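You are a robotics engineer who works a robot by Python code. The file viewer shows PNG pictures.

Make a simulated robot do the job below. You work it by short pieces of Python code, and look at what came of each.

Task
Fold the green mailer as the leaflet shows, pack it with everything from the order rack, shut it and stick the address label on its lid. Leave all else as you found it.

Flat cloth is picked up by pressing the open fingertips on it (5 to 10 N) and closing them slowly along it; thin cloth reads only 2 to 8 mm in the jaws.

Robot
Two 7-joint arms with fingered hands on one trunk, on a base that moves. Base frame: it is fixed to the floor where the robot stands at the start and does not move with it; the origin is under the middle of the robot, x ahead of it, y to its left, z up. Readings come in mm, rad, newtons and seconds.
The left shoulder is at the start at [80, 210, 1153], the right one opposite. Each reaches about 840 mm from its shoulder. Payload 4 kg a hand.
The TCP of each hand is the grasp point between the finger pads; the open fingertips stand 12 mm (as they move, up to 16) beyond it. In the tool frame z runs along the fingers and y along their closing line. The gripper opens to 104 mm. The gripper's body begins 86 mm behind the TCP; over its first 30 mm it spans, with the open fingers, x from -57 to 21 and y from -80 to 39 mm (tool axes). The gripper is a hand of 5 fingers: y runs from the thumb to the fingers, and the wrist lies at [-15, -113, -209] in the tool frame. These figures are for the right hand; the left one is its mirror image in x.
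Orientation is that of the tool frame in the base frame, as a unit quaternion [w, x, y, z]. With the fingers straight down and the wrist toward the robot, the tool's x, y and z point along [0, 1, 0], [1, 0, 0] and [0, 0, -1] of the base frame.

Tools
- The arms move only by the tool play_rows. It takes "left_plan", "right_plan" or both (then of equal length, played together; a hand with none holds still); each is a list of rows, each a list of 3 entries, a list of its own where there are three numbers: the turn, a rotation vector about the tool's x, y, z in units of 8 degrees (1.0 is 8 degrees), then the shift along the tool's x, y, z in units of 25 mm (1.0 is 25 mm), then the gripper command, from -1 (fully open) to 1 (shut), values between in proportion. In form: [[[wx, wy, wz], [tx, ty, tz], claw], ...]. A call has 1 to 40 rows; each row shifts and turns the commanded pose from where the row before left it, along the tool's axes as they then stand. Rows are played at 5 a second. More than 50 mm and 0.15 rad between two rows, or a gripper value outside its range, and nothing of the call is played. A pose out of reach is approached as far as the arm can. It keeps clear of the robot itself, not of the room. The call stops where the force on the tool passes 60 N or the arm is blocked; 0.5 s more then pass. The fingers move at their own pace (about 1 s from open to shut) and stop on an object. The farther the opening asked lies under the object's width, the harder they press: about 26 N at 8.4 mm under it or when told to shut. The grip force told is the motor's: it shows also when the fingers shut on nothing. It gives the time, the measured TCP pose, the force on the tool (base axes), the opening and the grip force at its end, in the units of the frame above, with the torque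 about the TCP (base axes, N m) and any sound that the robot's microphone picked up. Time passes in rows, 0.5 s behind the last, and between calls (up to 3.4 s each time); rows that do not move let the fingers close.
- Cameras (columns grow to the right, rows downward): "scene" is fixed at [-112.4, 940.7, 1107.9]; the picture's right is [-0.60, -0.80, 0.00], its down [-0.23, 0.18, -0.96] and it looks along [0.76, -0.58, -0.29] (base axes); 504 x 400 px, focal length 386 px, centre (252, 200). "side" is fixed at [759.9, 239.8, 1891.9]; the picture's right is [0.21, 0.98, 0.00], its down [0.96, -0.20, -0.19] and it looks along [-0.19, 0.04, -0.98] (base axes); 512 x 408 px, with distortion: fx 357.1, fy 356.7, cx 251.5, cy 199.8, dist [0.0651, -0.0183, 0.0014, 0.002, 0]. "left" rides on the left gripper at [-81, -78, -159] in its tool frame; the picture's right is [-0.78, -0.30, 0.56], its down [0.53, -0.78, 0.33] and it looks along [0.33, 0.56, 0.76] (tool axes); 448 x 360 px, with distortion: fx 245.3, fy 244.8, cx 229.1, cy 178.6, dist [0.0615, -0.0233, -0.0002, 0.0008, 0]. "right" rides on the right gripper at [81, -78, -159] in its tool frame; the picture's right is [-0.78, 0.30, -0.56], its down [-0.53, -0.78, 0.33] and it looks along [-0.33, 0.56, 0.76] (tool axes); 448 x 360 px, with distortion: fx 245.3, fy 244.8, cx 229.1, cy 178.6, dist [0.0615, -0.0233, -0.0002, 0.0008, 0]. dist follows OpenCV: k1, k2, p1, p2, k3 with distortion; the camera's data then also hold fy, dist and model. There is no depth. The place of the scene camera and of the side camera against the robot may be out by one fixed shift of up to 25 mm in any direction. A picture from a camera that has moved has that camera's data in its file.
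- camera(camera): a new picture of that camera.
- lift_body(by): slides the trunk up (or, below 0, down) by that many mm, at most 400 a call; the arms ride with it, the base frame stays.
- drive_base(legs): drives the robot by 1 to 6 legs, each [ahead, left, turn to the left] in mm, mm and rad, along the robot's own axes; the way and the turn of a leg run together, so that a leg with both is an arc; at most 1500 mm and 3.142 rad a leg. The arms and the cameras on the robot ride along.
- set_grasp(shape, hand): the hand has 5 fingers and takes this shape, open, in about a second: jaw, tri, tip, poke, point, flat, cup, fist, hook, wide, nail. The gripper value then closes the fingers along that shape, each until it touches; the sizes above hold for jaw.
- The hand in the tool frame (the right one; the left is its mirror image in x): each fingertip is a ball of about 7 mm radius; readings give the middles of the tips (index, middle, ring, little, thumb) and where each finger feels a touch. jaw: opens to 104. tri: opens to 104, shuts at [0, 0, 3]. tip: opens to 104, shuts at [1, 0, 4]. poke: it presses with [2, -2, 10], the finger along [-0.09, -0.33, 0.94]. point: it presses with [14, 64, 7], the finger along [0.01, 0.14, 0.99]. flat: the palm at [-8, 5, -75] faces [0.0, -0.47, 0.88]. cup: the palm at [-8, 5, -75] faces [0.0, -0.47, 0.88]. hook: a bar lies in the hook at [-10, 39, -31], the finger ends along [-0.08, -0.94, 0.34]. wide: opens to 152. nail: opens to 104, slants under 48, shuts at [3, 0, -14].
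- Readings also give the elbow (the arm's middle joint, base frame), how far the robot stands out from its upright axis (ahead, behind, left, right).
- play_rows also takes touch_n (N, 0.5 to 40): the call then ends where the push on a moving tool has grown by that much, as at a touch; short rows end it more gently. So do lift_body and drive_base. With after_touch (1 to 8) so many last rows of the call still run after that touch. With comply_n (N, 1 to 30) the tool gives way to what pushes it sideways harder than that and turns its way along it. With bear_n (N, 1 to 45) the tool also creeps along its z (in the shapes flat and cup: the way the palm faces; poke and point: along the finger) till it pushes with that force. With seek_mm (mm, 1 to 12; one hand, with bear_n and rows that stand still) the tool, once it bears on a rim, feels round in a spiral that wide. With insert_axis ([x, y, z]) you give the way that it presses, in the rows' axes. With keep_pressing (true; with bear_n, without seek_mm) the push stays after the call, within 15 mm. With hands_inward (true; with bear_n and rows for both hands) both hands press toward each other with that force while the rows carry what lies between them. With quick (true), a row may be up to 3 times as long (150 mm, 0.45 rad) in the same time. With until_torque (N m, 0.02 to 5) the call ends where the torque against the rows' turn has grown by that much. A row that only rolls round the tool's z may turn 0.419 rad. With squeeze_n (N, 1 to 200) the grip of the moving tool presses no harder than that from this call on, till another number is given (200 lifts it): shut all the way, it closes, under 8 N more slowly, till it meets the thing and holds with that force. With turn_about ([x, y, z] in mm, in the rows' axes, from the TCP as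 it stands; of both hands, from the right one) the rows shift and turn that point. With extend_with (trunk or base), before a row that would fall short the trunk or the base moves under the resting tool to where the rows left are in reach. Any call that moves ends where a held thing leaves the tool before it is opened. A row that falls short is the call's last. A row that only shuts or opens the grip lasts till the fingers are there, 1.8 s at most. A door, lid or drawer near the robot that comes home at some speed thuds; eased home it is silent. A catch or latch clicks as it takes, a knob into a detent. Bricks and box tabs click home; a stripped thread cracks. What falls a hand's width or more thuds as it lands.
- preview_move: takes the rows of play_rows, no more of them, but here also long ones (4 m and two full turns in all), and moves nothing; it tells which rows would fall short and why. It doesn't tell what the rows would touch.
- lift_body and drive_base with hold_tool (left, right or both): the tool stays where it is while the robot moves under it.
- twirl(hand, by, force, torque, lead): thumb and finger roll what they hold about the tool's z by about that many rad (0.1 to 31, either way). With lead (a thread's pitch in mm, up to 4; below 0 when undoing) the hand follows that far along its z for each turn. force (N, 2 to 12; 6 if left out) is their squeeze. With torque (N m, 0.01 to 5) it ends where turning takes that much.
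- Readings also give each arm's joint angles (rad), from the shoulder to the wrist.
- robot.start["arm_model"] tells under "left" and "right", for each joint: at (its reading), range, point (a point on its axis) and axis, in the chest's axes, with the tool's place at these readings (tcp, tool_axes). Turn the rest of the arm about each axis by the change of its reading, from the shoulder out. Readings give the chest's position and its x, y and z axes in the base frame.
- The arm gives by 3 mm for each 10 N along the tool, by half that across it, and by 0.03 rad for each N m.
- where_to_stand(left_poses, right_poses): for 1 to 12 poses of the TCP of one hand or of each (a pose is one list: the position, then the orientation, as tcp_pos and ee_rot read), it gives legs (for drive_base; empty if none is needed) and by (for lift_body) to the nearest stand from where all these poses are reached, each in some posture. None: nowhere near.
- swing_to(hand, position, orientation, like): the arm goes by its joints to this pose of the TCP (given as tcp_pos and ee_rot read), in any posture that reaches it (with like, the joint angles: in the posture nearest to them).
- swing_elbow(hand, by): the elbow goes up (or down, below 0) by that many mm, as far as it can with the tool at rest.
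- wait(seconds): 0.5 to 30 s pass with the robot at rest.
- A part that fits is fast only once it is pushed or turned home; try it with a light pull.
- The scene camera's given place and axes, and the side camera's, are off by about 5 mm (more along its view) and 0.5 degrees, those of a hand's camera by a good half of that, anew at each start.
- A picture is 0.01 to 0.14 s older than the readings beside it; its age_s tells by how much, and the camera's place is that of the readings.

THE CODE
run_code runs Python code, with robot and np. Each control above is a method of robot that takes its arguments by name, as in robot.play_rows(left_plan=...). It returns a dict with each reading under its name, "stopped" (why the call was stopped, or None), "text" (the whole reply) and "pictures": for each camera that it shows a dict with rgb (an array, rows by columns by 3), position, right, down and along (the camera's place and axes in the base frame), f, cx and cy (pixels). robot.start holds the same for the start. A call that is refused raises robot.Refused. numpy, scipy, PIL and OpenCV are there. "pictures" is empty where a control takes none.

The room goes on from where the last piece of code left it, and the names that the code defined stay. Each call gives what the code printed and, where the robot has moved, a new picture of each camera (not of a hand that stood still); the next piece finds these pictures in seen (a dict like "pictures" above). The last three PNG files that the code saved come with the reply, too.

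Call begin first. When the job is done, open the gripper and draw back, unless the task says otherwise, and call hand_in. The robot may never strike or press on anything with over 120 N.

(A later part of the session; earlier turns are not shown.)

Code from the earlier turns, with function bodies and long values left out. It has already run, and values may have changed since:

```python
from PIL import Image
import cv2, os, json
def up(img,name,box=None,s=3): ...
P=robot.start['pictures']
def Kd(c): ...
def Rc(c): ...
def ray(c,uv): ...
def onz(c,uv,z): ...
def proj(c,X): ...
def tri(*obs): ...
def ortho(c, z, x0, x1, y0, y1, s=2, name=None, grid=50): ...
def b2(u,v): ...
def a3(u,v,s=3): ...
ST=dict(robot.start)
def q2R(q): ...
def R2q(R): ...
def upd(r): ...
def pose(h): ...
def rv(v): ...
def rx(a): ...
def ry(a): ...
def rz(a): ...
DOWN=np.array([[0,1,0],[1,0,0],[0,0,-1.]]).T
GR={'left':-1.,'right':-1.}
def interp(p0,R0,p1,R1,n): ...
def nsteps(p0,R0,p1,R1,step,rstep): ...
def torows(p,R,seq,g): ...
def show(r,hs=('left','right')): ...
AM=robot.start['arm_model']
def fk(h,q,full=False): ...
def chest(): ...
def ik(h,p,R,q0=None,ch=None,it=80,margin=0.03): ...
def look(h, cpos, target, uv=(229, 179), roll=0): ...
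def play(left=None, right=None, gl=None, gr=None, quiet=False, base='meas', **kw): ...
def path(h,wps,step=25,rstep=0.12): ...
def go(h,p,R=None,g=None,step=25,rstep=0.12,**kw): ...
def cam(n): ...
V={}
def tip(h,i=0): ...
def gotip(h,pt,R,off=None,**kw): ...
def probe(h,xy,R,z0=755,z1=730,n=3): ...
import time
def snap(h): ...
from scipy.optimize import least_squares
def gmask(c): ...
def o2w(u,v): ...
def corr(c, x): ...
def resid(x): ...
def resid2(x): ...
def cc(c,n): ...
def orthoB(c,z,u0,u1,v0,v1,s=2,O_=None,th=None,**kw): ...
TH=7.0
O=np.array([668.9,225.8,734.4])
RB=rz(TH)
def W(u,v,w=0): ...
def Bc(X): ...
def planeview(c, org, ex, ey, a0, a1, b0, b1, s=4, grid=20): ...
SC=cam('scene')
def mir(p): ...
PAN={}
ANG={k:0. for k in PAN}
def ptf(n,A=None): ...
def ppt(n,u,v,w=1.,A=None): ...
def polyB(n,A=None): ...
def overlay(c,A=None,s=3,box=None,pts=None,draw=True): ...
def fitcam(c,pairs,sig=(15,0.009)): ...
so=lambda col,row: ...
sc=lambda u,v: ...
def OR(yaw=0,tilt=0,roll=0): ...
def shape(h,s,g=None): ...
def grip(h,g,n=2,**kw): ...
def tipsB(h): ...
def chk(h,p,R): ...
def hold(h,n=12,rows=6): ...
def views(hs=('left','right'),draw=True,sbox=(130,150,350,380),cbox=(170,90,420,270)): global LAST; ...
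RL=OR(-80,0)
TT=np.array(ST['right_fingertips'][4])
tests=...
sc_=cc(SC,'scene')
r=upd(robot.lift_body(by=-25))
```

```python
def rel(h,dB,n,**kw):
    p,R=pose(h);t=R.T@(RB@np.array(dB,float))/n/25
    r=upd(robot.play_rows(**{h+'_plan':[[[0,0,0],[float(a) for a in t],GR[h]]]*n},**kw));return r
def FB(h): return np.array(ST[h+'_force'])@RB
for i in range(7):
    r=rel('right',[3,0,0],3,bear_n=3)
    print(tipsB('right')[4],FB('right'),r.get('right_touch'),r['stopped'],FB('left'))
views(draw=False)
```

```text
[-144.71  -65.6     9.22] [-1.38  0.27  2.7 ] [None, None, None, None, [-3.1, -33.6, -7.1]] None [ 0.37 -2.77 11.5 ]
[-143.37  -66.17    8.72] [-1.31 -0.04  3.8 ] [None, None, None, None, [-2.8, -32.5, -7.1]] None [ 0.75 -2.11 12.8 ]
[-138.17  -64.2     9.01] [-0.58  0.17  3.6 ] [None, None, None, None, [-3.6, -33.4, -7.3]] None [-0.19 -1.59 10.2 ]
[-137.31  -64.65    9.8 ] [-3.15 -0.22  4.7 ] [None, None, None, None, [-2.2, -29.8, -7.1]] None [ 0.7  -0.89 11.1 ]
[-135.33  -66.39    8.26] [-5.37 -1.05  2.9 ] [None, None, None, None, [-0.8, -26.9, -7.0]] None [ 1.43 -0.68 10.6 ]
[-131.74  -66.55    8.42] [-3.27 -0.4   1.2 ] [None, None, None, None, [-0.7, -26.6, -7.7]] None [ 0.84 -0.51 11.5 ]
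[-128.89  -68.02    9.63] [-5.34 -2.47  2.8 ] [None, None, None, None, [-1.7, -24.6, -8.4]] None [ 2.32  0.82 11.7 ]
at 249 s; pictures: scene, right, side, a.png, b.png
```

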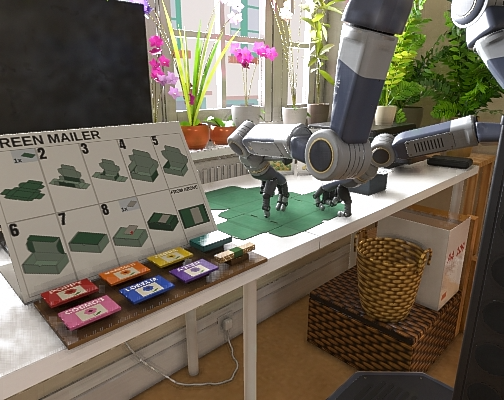

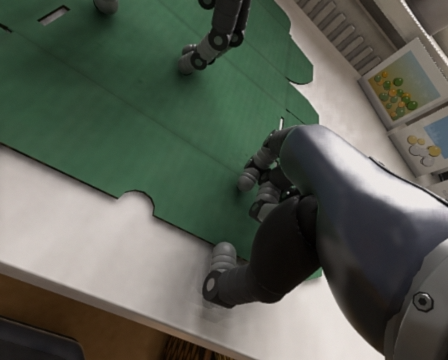

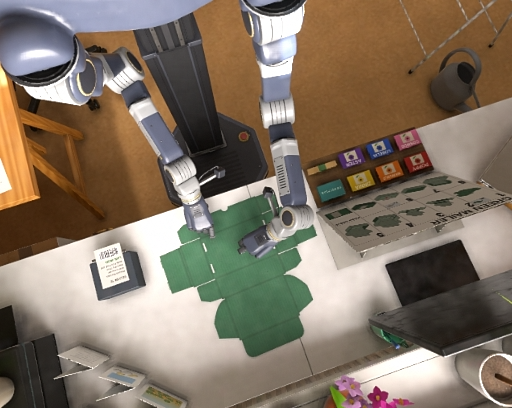

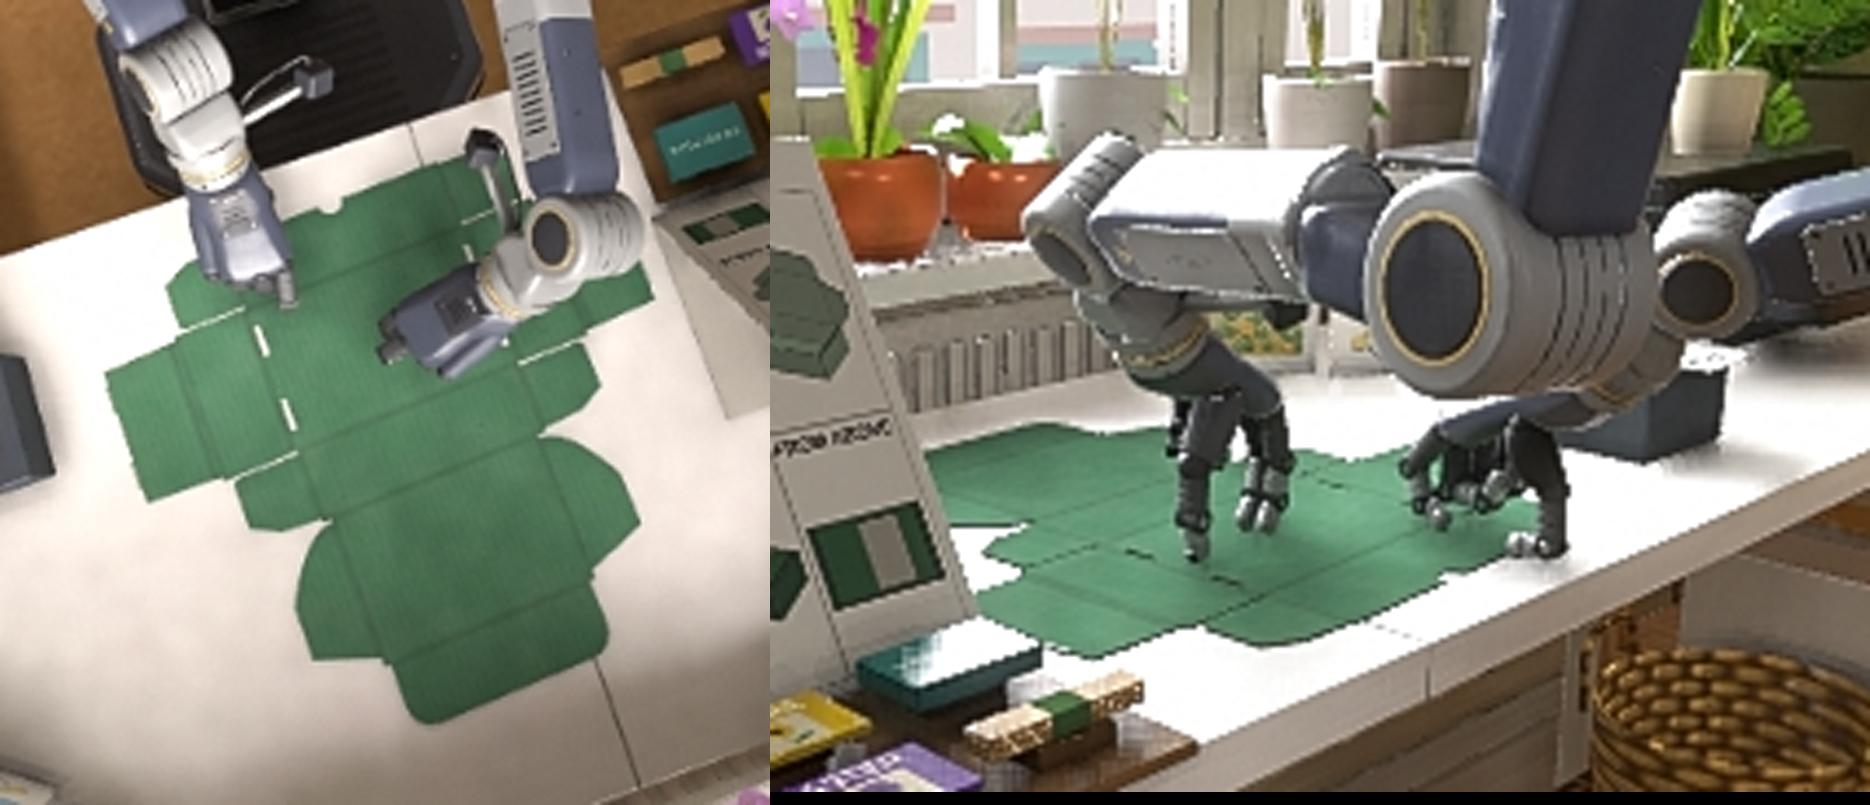

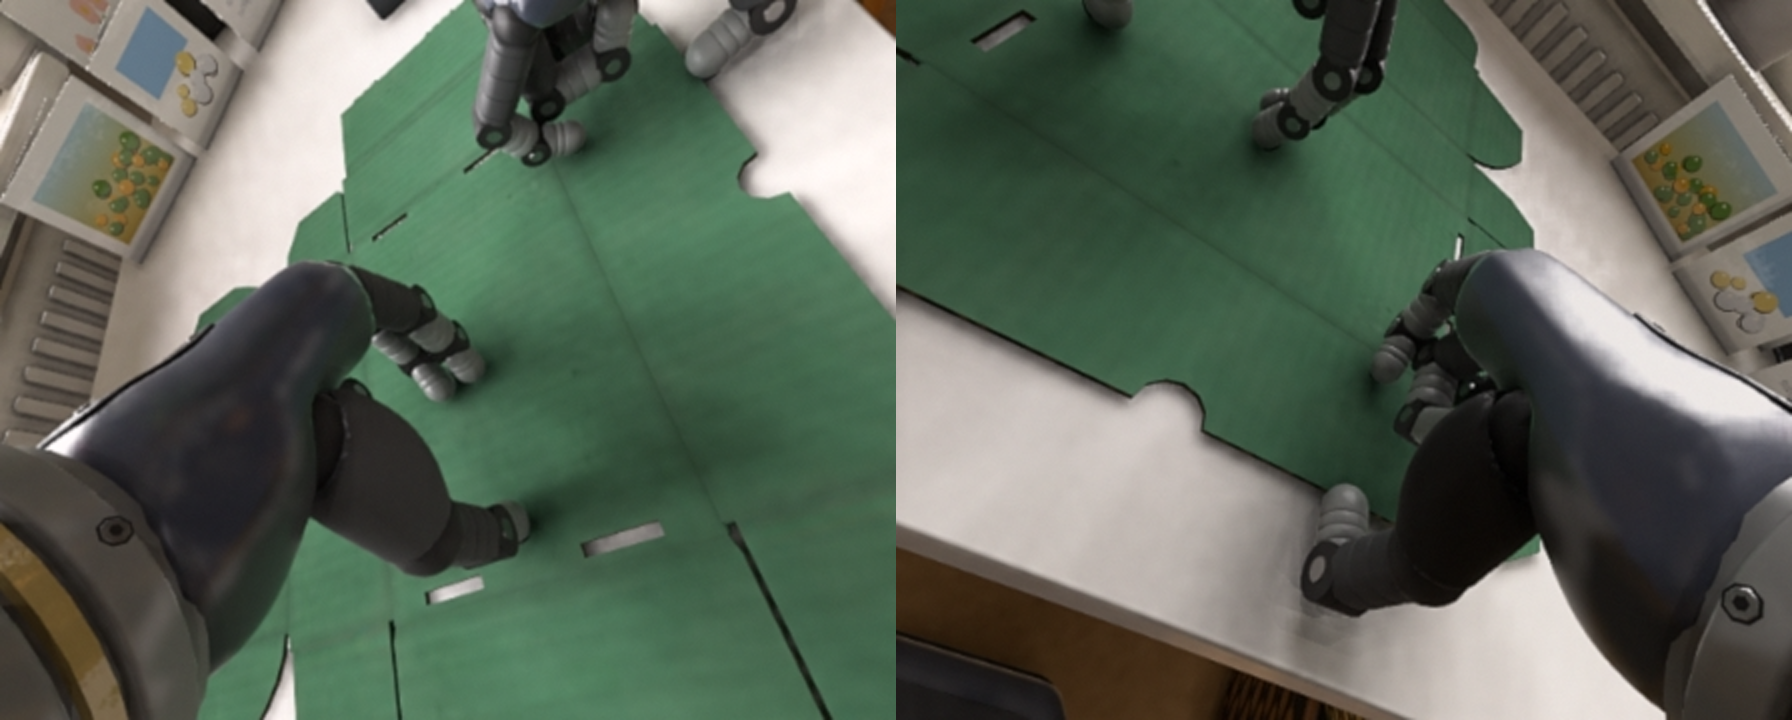

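```python
for i in range(4):
    r=rel('right',[1.0,0,3],3)
    print(tipsB('right')[4],FB('right'),r.get('right_touch'),r['stopped'],FB('left'))
views(draw=False)
```

```text
[-127.81  -66.57    9.98] [-3.32 -1.61 -1.1 ] [None, None, None, None, [-2.2, -25.5, -7.6]] None [ 1.32  1.75 12.4 ]
[-126.82  -65.92   13.28] [-3.98 -0.42 -1.5 ] [None, None, None, None, [-1.1, -24.8, -7.0]] None [ 0.61  0.83 12.1 ]
[-126.57  -66.2    18.73] [-1.27  0.36  0.4 ] None None [ 1.4  -0.88 12.9 ]
[-124.91  -65.8    19.33] [0.47 0.55 0.3 ] None None [ 0.86 -0.41 12.3 ]
at 255 s; pictures: scene, right, side, a.png, b.png
```

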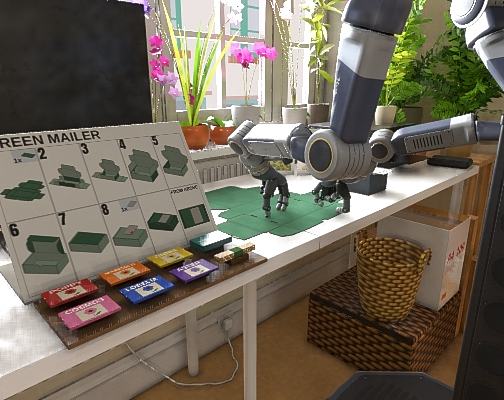

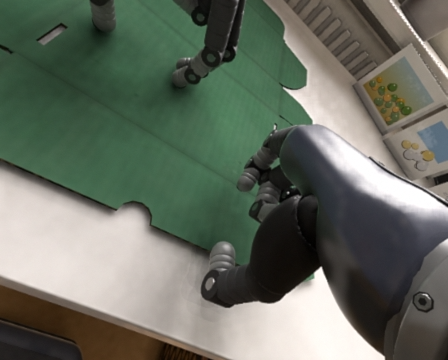

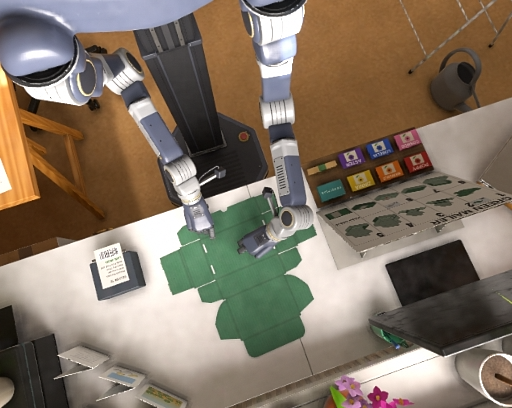

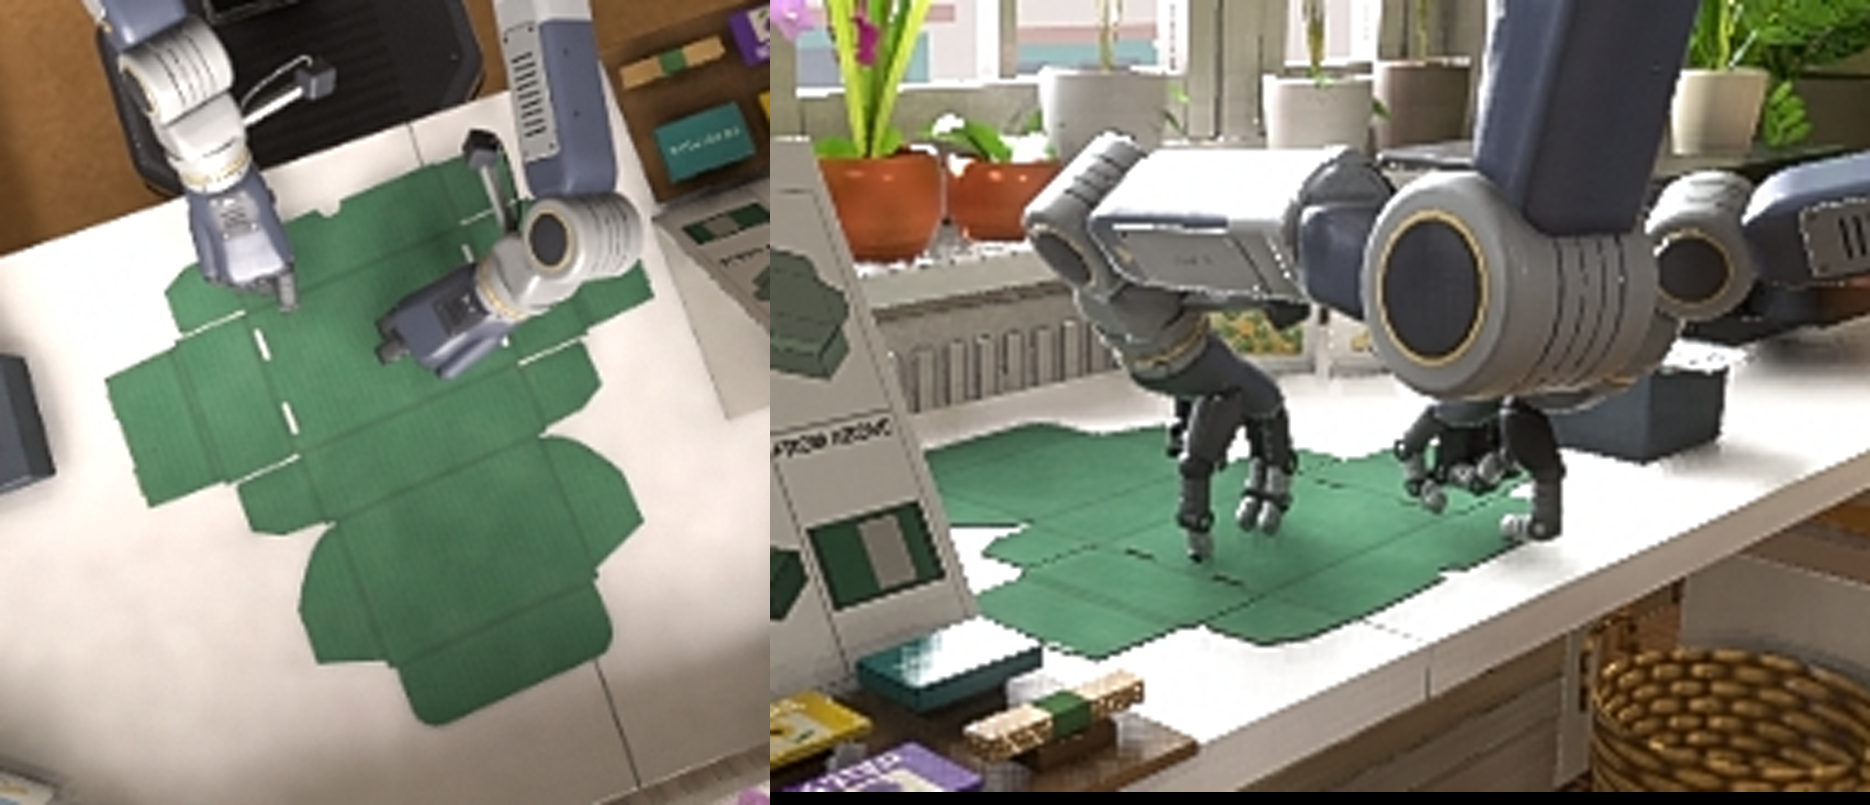

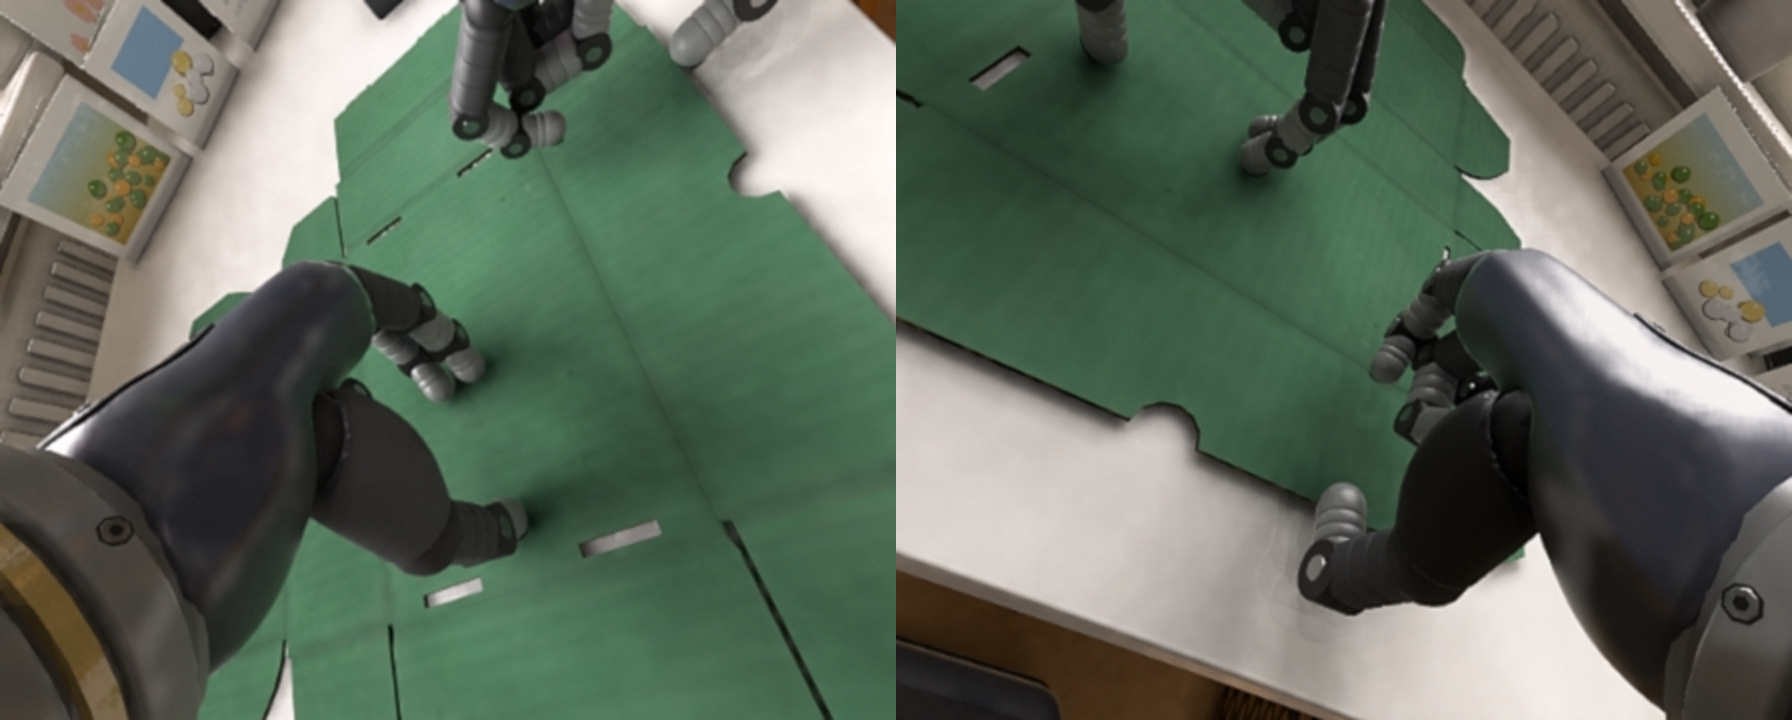

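```python
from scipy.spatial import cKDTree
def edgepts(c,minb=110):
    a=c['rgb'].astype(np.float32);br=a.mean(2)
    g=(a[...,1]-np.maximum(a[...,0],a[...,2]))/(br+20)
    green=(g>0.10)&(a[...,2]>0.75*a[...,0])
    bg=(g<0.04)&(br>minb)
    s=4
    lum=cv2.resize(a[...,0],None,fx=s,fy=s,interpolation=cv2.INTER_CUBIC)
    k=np.ones((5,5),np.uint8)
    near=(cv2.dilate(green.astype(np.uint8),k)>0)&(cv2.dilate(bg.astype(np.uint8),k)>0)
    mx=cv2.resize(cv2.dilate(a[...,0],k),None,fx=s,fy=s);mn=cv2.resize(cv2.erode(a[...,0],k),None,fx=s,fy=s)
    m=(lum>(mx+mn)/2).astype(np.uint8);e=(m-cv2.erode(m,np.ones((3,3),np.uint8)))>0
    e&=cv2.resize(near.astype(np.uint8),None,fx=s,fy=s,interpolation=cv2.INTER_NEAREST)>0
    y,x=np.nonzero(e);return (np.c_[x,y][::4]+0.5)/s-0.5
def modelsegs(A,O_,th):
    out=[]
    for n in PAN:
        Pw=polyB(n,A)@rz(th).T+O_
        for i in range(len(Pw)):
            a,b=Pw[i],Pw[(i+1)%len(Pw)];m=max(1,int(np.linalg.norm(np.array(PAN[n][3][i])-PAN[n][3][(i+1)%len(Pw)])/12))
            t=np.linspace(0,1,m+1)[:,None];q=a+(b-a)*t;out.append(np.stack([q[:-1],q[1:]],1))
    return np.concatenate(out)
def fproj(c,X):
    K,d=Kd(c);Q=(X-c['position'])@Rc(c).T;z=np.maximum(Q[...,2],1);a=Q[...,0]/z;b=Q[...,1]/z;r2=a*a+b*b;bad=r2>1.8;r2=np.minimum(r2,1.8)
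    k=1+d[0]*r2+d[1]*r2*r2
    return np.stack([K[0,0]*(a*k+2*d[2]*a*b+d[3]*(r2+2*a*a))+K[0,2],K[1,1]*(b*k+d[2]*(r2+2*b*b)+2*d[3]*a*b)+K[1,2]],-1)
def fit(cams,free=(),posefree=True,gates=(10,6,3,2,1.5),commit=True):
    global O,TH,RB
    E=[edgepts(c) for c in cams]
    x=np.r_[O[0],O[1],TH,[ANG[k] for k in free]];x0=x.copy()
    def un(x): return {**ANG,**dict(zip(free,x[3:]))},np.array([x[0],x[1],O[2]]),x[2]
    for gate in gates:
        sg=modelsegs(*un(x));asg=[]
        for c,e in zip(cams,E):
            s=fproj(c,sg);T=np.linspace(0,1,12)[None,:,None];pp=(s[:,:1]*(1-T)+s[:,1:]*T).reshape(-1,2)
            d,i=cKDTree(pp).query(e);gt=gate*(0.5 if c['f']>300 and gate>3 else 1);ok=d<gt;asg.append((e[ok],i[ok]//12))
        def f(x):
            sg=modelsegs(*un(x));r=[]
            for c,(e,i) in zip(cams,asg):
                s=fproj(c,sg)[i];t=s[:,1]-s[:,0];t/=np.linalg.norm(t,axis=1)[:,None]+1e-9
                r.append((e-s[:,0])[:,0]*t[:,1]-(e-s[:,0])[:,1]*t[:,0])
            r.append((x-x0)*np.r_[[0.02 if posefree else 300]*3,[0.02]*len(free)]);return np.concatenate(r)
        s_=least_squares(f,x,loss='cauchy' if posefree else 'soft_l1',f_scale=max(0.5,gate/3),max_nfev=8,diff_step=None);x=s_.x
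    print('fit',x[:3],dict(zip(free,np.round(x[3:],1).tolist())),'rms %.2f'%np.sqrt(np.mean(s_.fun**2)),[len(a[0]) for a in asg])
    if commit:
        A,O,TH=un(x);ANG.update(A);RB=rz(TH)
def redraw(hs=('left','right'),draw=True,sbox=(130,150,350,380),cbox=(170,90,420,270)):
    a=overlay(LAST['side'],s=3.5,box=sbox,draw=draw);b=overlay(LAST['scene'],s=4.4,box=cbox,draw=draw)
    H=max(a.shape[0],b.shape[0]);pad=lambda x:np.pad(x,((0,H-x.shape[0]),(0,0),(0,0)))
    Image.fromarray(np.hstack([pad(a),pad(b)])).save('a.png')
    if hs: Image.fromarray(np.hstack([overlay(LAST[h],s=2,draw=draw) for h in hs])).save('b.png')
O0,TH0=O.copy(),TH
TH=10.5;RB=rz(TH);O=O+[4,0,0]
t0=time.time();fit(list(LAST.values()),('front',));print(time.time()-t0)
redraw()
```

```text
fit [676.12 227.49  10.58] {'front': 0.2} rms 0.58 [774, 517, 561, 271]
2.663814067840576
at 255 s; pictures: a.png, b.png
```

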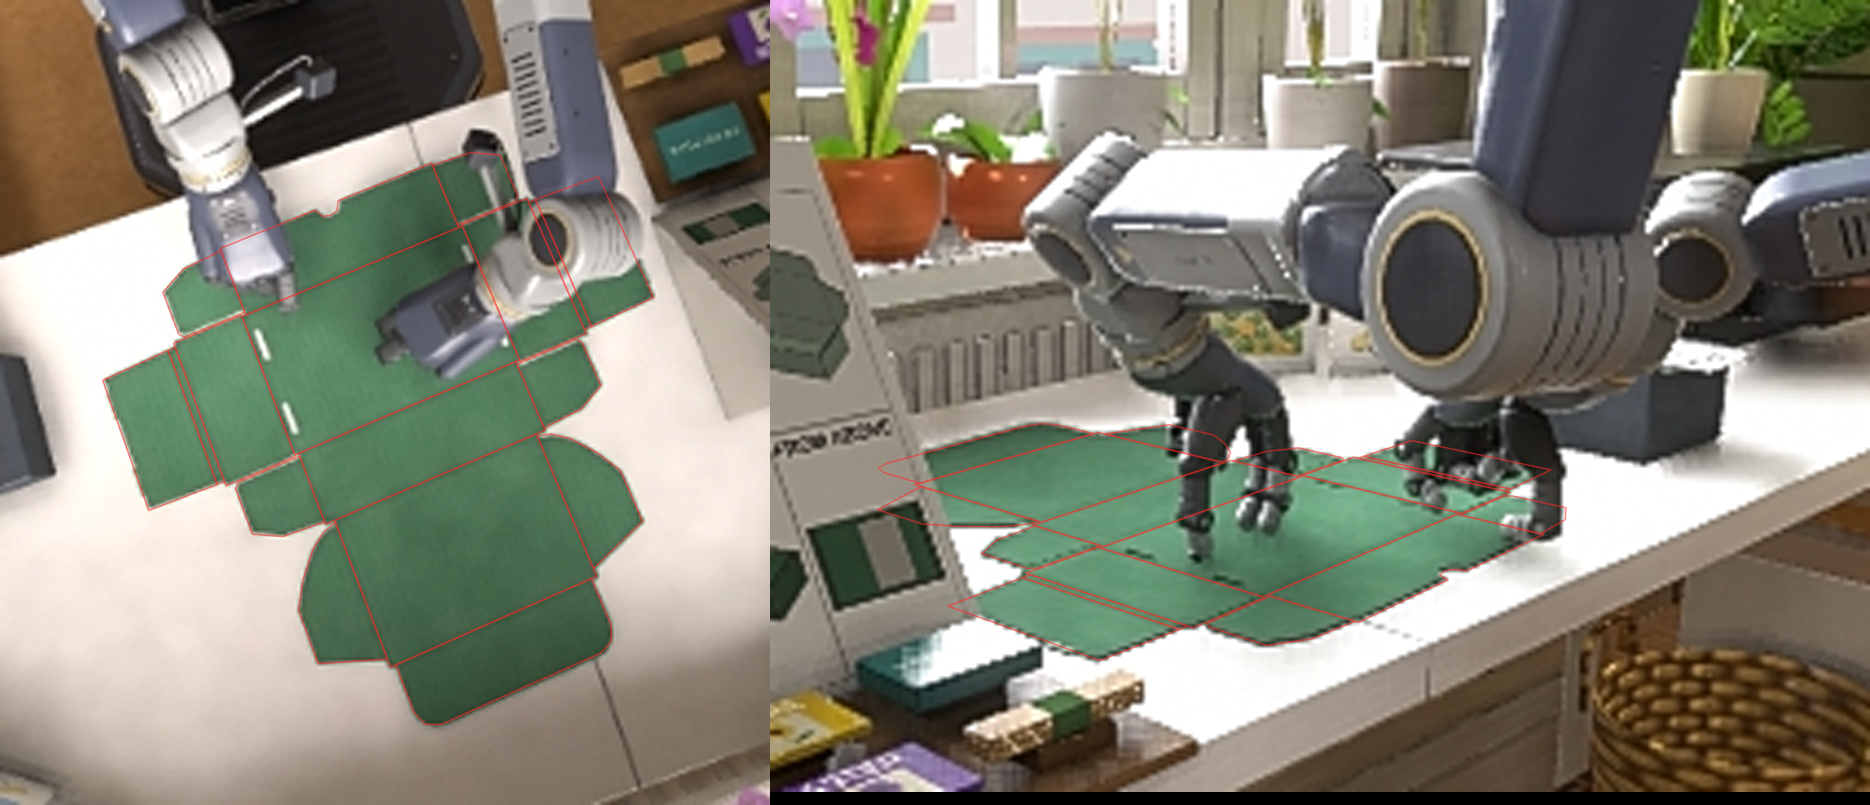

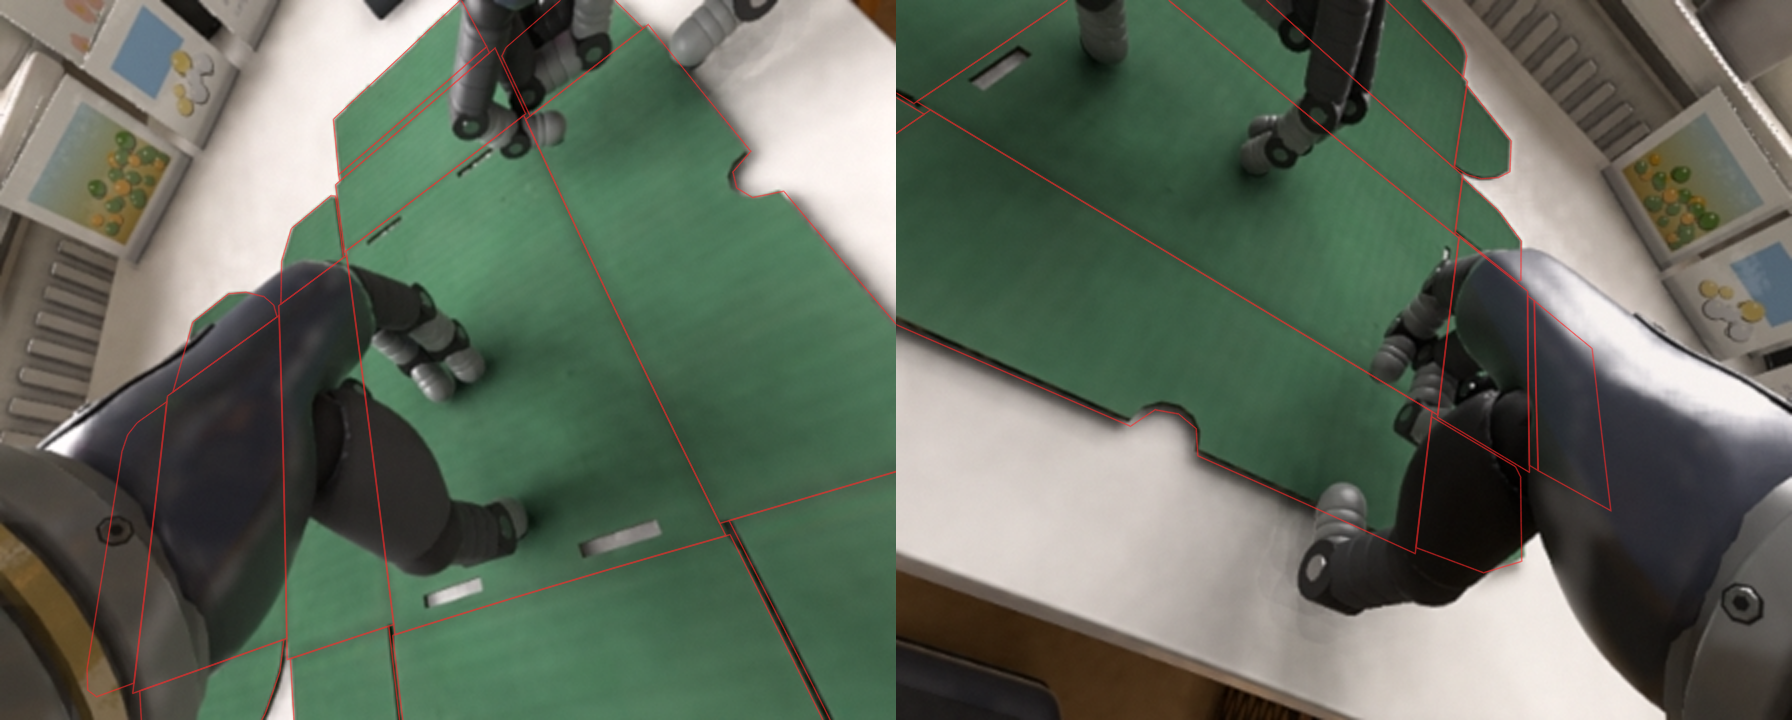

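```python
RT=rz(TH0)
def WT(u,v,w=0): return O0+RT@np.array([u,v,w],float)
def Tc(X): return (np.array(X)-O0)@RT
def up_(h,dz=40,**kw):
    p,R=pose(h);return go(h,p+[0,0,dz],R,quiet=True,**kw)
up_('right',30);go('right',WT(-200,-190,110),RT@DOWN@rx(-5),quiet=True)
up_('left',25);shape('left','tip')
print(ST['left_fingertips'])
go('left',W(0,20,30),OR(-75,0),quiet=True)
r=go('left',W(0,20,5),OR(-75,0),step=3,touch_n=3)
r=upd(robot.play_rows(left_plan=[[[0,0,0],[0,0,0],-1]]*5,bear_n=7));show(r,['left']);print(tipsB('left'))
def drag(h,On,thn,n=7,step=5):
    p,R=pose(h);Rd=rz(thn-TH);p1=On+Rd@(p-O);p1[2]=p[2]
    return go(h,p1,Rd@R,step=step,rstep=0.03,bear_n=n)
r=drag('left',WT(-80,-10),TH0)
O=WT(-80,-10);TH=TH0;RB=rz(TH)
views(draw=False);fit(list(LAST.values()));redraw();print(Tc(O))
```

```text
[[0.7, 54.2, 4.2], [9.1, -3.8, -44.5], [25.1, -7.1, -55.0], [36.7, -7.7, -62.0], [-0.6, -59.3, 2.0]]
t=263.2 stop=stopped in row 8 (left hand): the force on the tool changed by as much as was asked; the commanded pose now lies on the row's line, as far along as the tool got
 left p=[675.3, 247.2, 748.4] F=[-0.8, 0.3, 1.4] T=[-0.01, -0.01, 0.01] w=95.2 ff=0.0
  left_touch: [[-0.3, 56.3, 9.4], None, None, None, [-0.9, -59.7, 8.2]]
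  left joints allow a turn about the tool's z of: [1.571, -3.491]
  stopped in row 8 (left hand): the force on the tool changed by as much as was asked; the commanded pose now lies on the row's line, as far along as the tool got
  err left [2.85 0.05 9.  ] [-0.14  0.09  0.07]
t=264.7 stop=None
 left p=[674.7, 247.5, 744.7] F=[0.7, 1.3, 6.9] T=[0.16, 0.08, -0.02] w=88.7 ff=0.1
  left_mean force: [-0.53, 1.1, 4.94]
  left_touch: [[-0.5, 61.0, 6.8], None, None, None, [-3.1, -64.1, 7.7]]
  right_mean force: [0.24, -0.08, -0.01]
  left joints allow a turn about the tool's z of: [1.571, -3.316]
[[ 18.43 -39.2    9.29]
 [  9.87  26.58  57.54]
 [ 24.54  33.13  65.4 ]
 [ 35.57  36.72  72.43]
 [-13.22  77.79  10.81]]
t=268.9 stop=None
 left p=[591.7, 226.1, 747.7] F=[2.2, -0.1, 7.9] T=[-0.33, -0.16, 0.13] w=86.2 ff=0.0
  left_touch: [[-3.8, 54.1, 10.5], None, None, None, [-1.8, -56.8, 9.1]]
  left joints allow a turn about the tool's z of: [2.618, -3.491]
  err left [ 1.15 -0.08  3.  ] [-0.76 -0.26  0.3 ]
fit [589.   207.21  10.03] {} rms 0.69 [194, 252, 212, 193]
[-81.57  -8.71   0.  ]
at 269 s; pictures: scene, right, left, side, a.png, b.png
```

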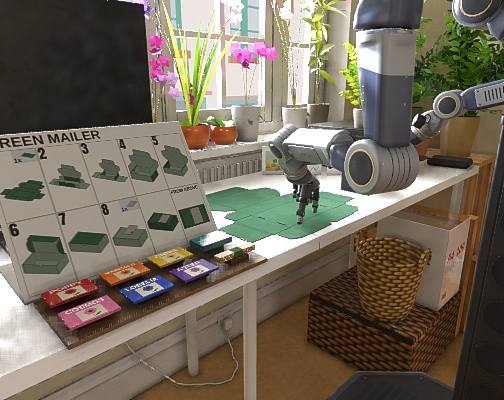

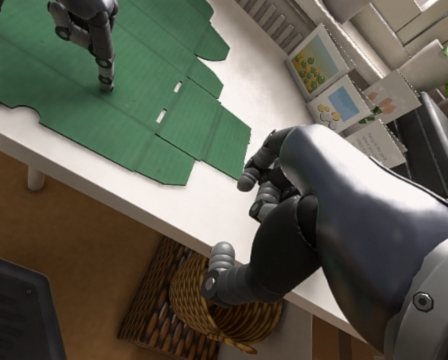

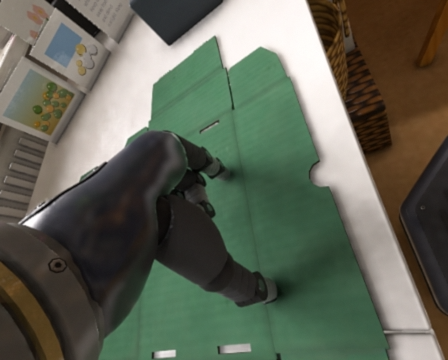

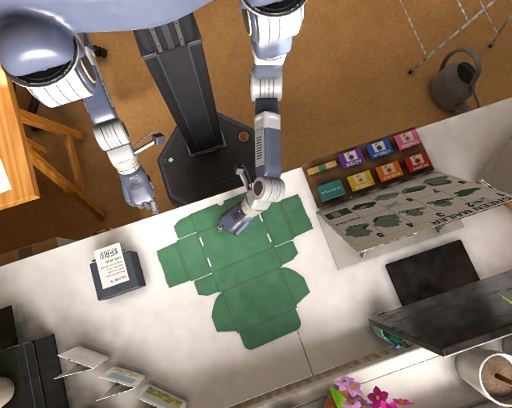

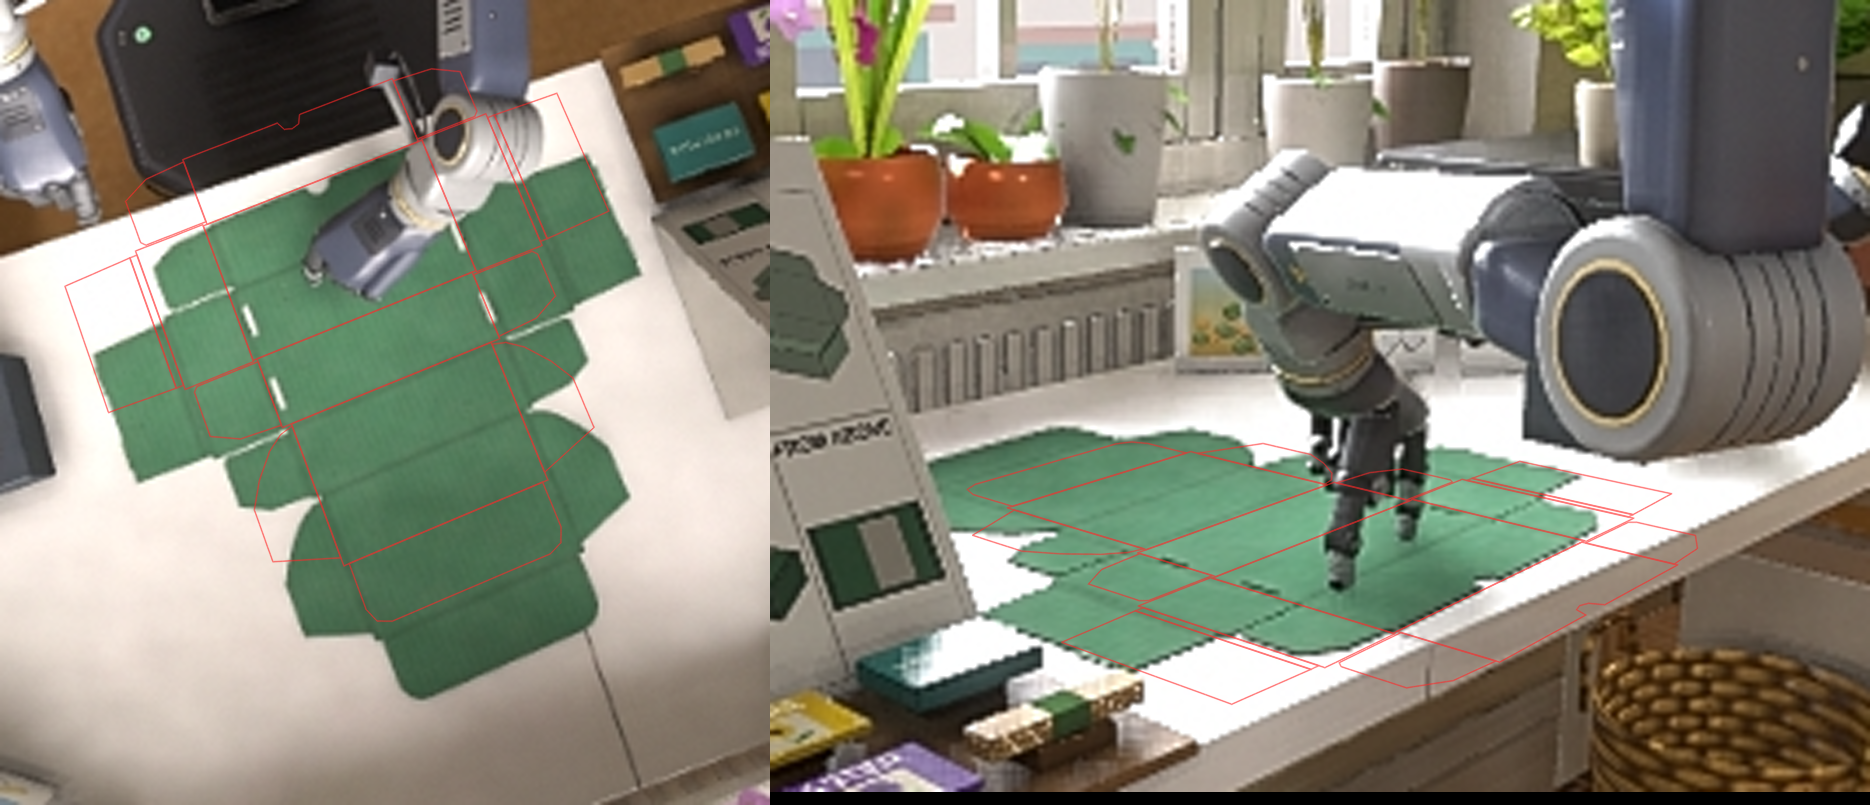

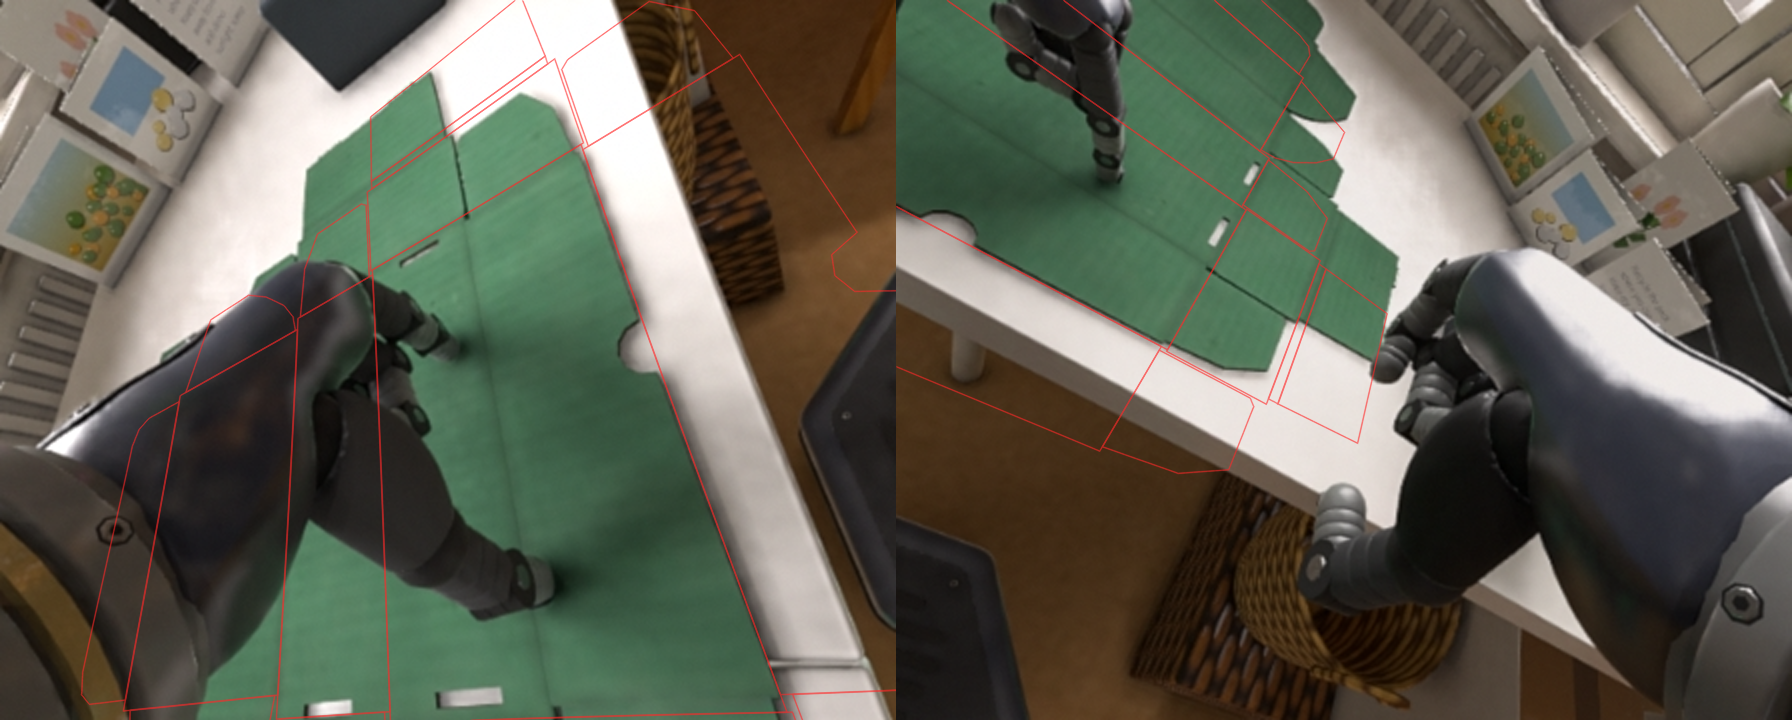

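```python
O=WT(-17,-8);TH=10.;RB=rz(TH);fit(list(LAST.values()));print(Tc(O))
up_('left',40);shape('left','flat');print(ST['left_fingertips'])
FL={'left':np.array([0,99,-19.5]),'right':np.array([0,99,-19.5])}
Rf=OR(-20,0)
chk('left',W(60,0,10)-Rf@FL['left'],Rf)
gotip('left',W(60,0,35),Rf,off=FL['left'],quiet=True)
r=gotip('left',W(60,0,0),Rf,off=FL['left'],step=3,touch_n=2.5)
r=upd(robot.play_rows(left_plan=[[[0,0,0],[0,0,0],-1]]*5,bear_n=4));show(r,['left']);print(tipsB('left'))
t0_=tipsB('left')
r=drag('left',WT(-80,-10),TH0,n=4);print(tipsB('left'))
O=WT(-80,-10);TH=TH0;RB=rz(TH)
views(draw=False);fit(list(LAST.values()));redraw();print(Tc(O))
```

```text
fit [652.62 219.87  10.35] {} rms 0.62 [787, 538, 524, 675]
[-16.89  -3.91   0.  ]
[[-11.0, 92.6, -21.1], [10.6, 104.0, -16.4], [33.1, 93.4, -18.7], [52.8, 66.1, -27.2], [-44.5, 54.0, -45.3]]
left ik [-0.05 -0.1  -0.47  1.5  -0.24 -0.79  0.33] err 0.0 0.0 margin 1.05
t=279.0 stop=stopped in row 12 (left hand): the force on the tool changed by as much as was asked; the commanded pose now lies on the row's line, as far along as the tool got
 left p=[614.2, 248.4, 723.0] F=[1.5, 0.2, 2.4] T=[-0.03, -0.17, 0.01] w=95.7 ff=0.0
  left_touch: [None, [11.0, 107.3, -15.1], None, None, None]
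  left joints allow a turn about the tool's z of: [3.491, -2.618]
  stopped in row 12 (left hand): the force on the tool changed by as much as was asked; the commanded pose now lies on the row's line, as far along as the tool got
  err left [0.16 1.16 8.1 ] [-0.2  -0.47 -0.16]
t=280.5 stop=None
 left p=[613.9, 247.9, 721.0] F=[0.4, -0.3, 3.4] T=[0.0, -0.43, 0.01] w=95.7 ff=0.0
  left_mean force: [0.19, -0.34, 2.77]
  left_touch: [None, [11.5, 107.0, -14.3], None, None, None]
  right_mean force: [0.17, -0.01, 0.04]
  left joints allow a turn about the tool's z of: [3.316, -2.618]
[[ 52.72  -9.59  13.49]
 [ 71.03   7.85   8.32]
 [ 69.96  31.8   12.35]
 [ 55.79  60.67  22.98]
 [  6.59 -22.66  34.29]]
t=283.6 stop=None
 left p=[554.5, 235.5, 726.1] F=[1.3, 0.2, 2.2] T=[-0.03, -0.2, 0.06] w=95.7 ff=0.1
  left_touch: [None, [10.4, 103.6, -11.0], None, None, None]
  left joints allow a turn about the tool's z of: [3.491, -2.443]
  err left [ 0.8  -0.87  5.1 ] [0.1  0.64 0.25]
[[-10.17 -15.79  17.53]
 [  5.82   2.35   9.5 ]
 [  9.27  24.61  16.32]
 [ -3.21  54.17  27.2 ]
 [-56.72 -26.42  38.78]]
fit [594.22 210.52   6.56] {} rms 0.77 [244, 243, 117, 121]
[-75.99  -6.07   0.  ]
at 284 s; pictures: scene, left, side, a.png, b.png
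```

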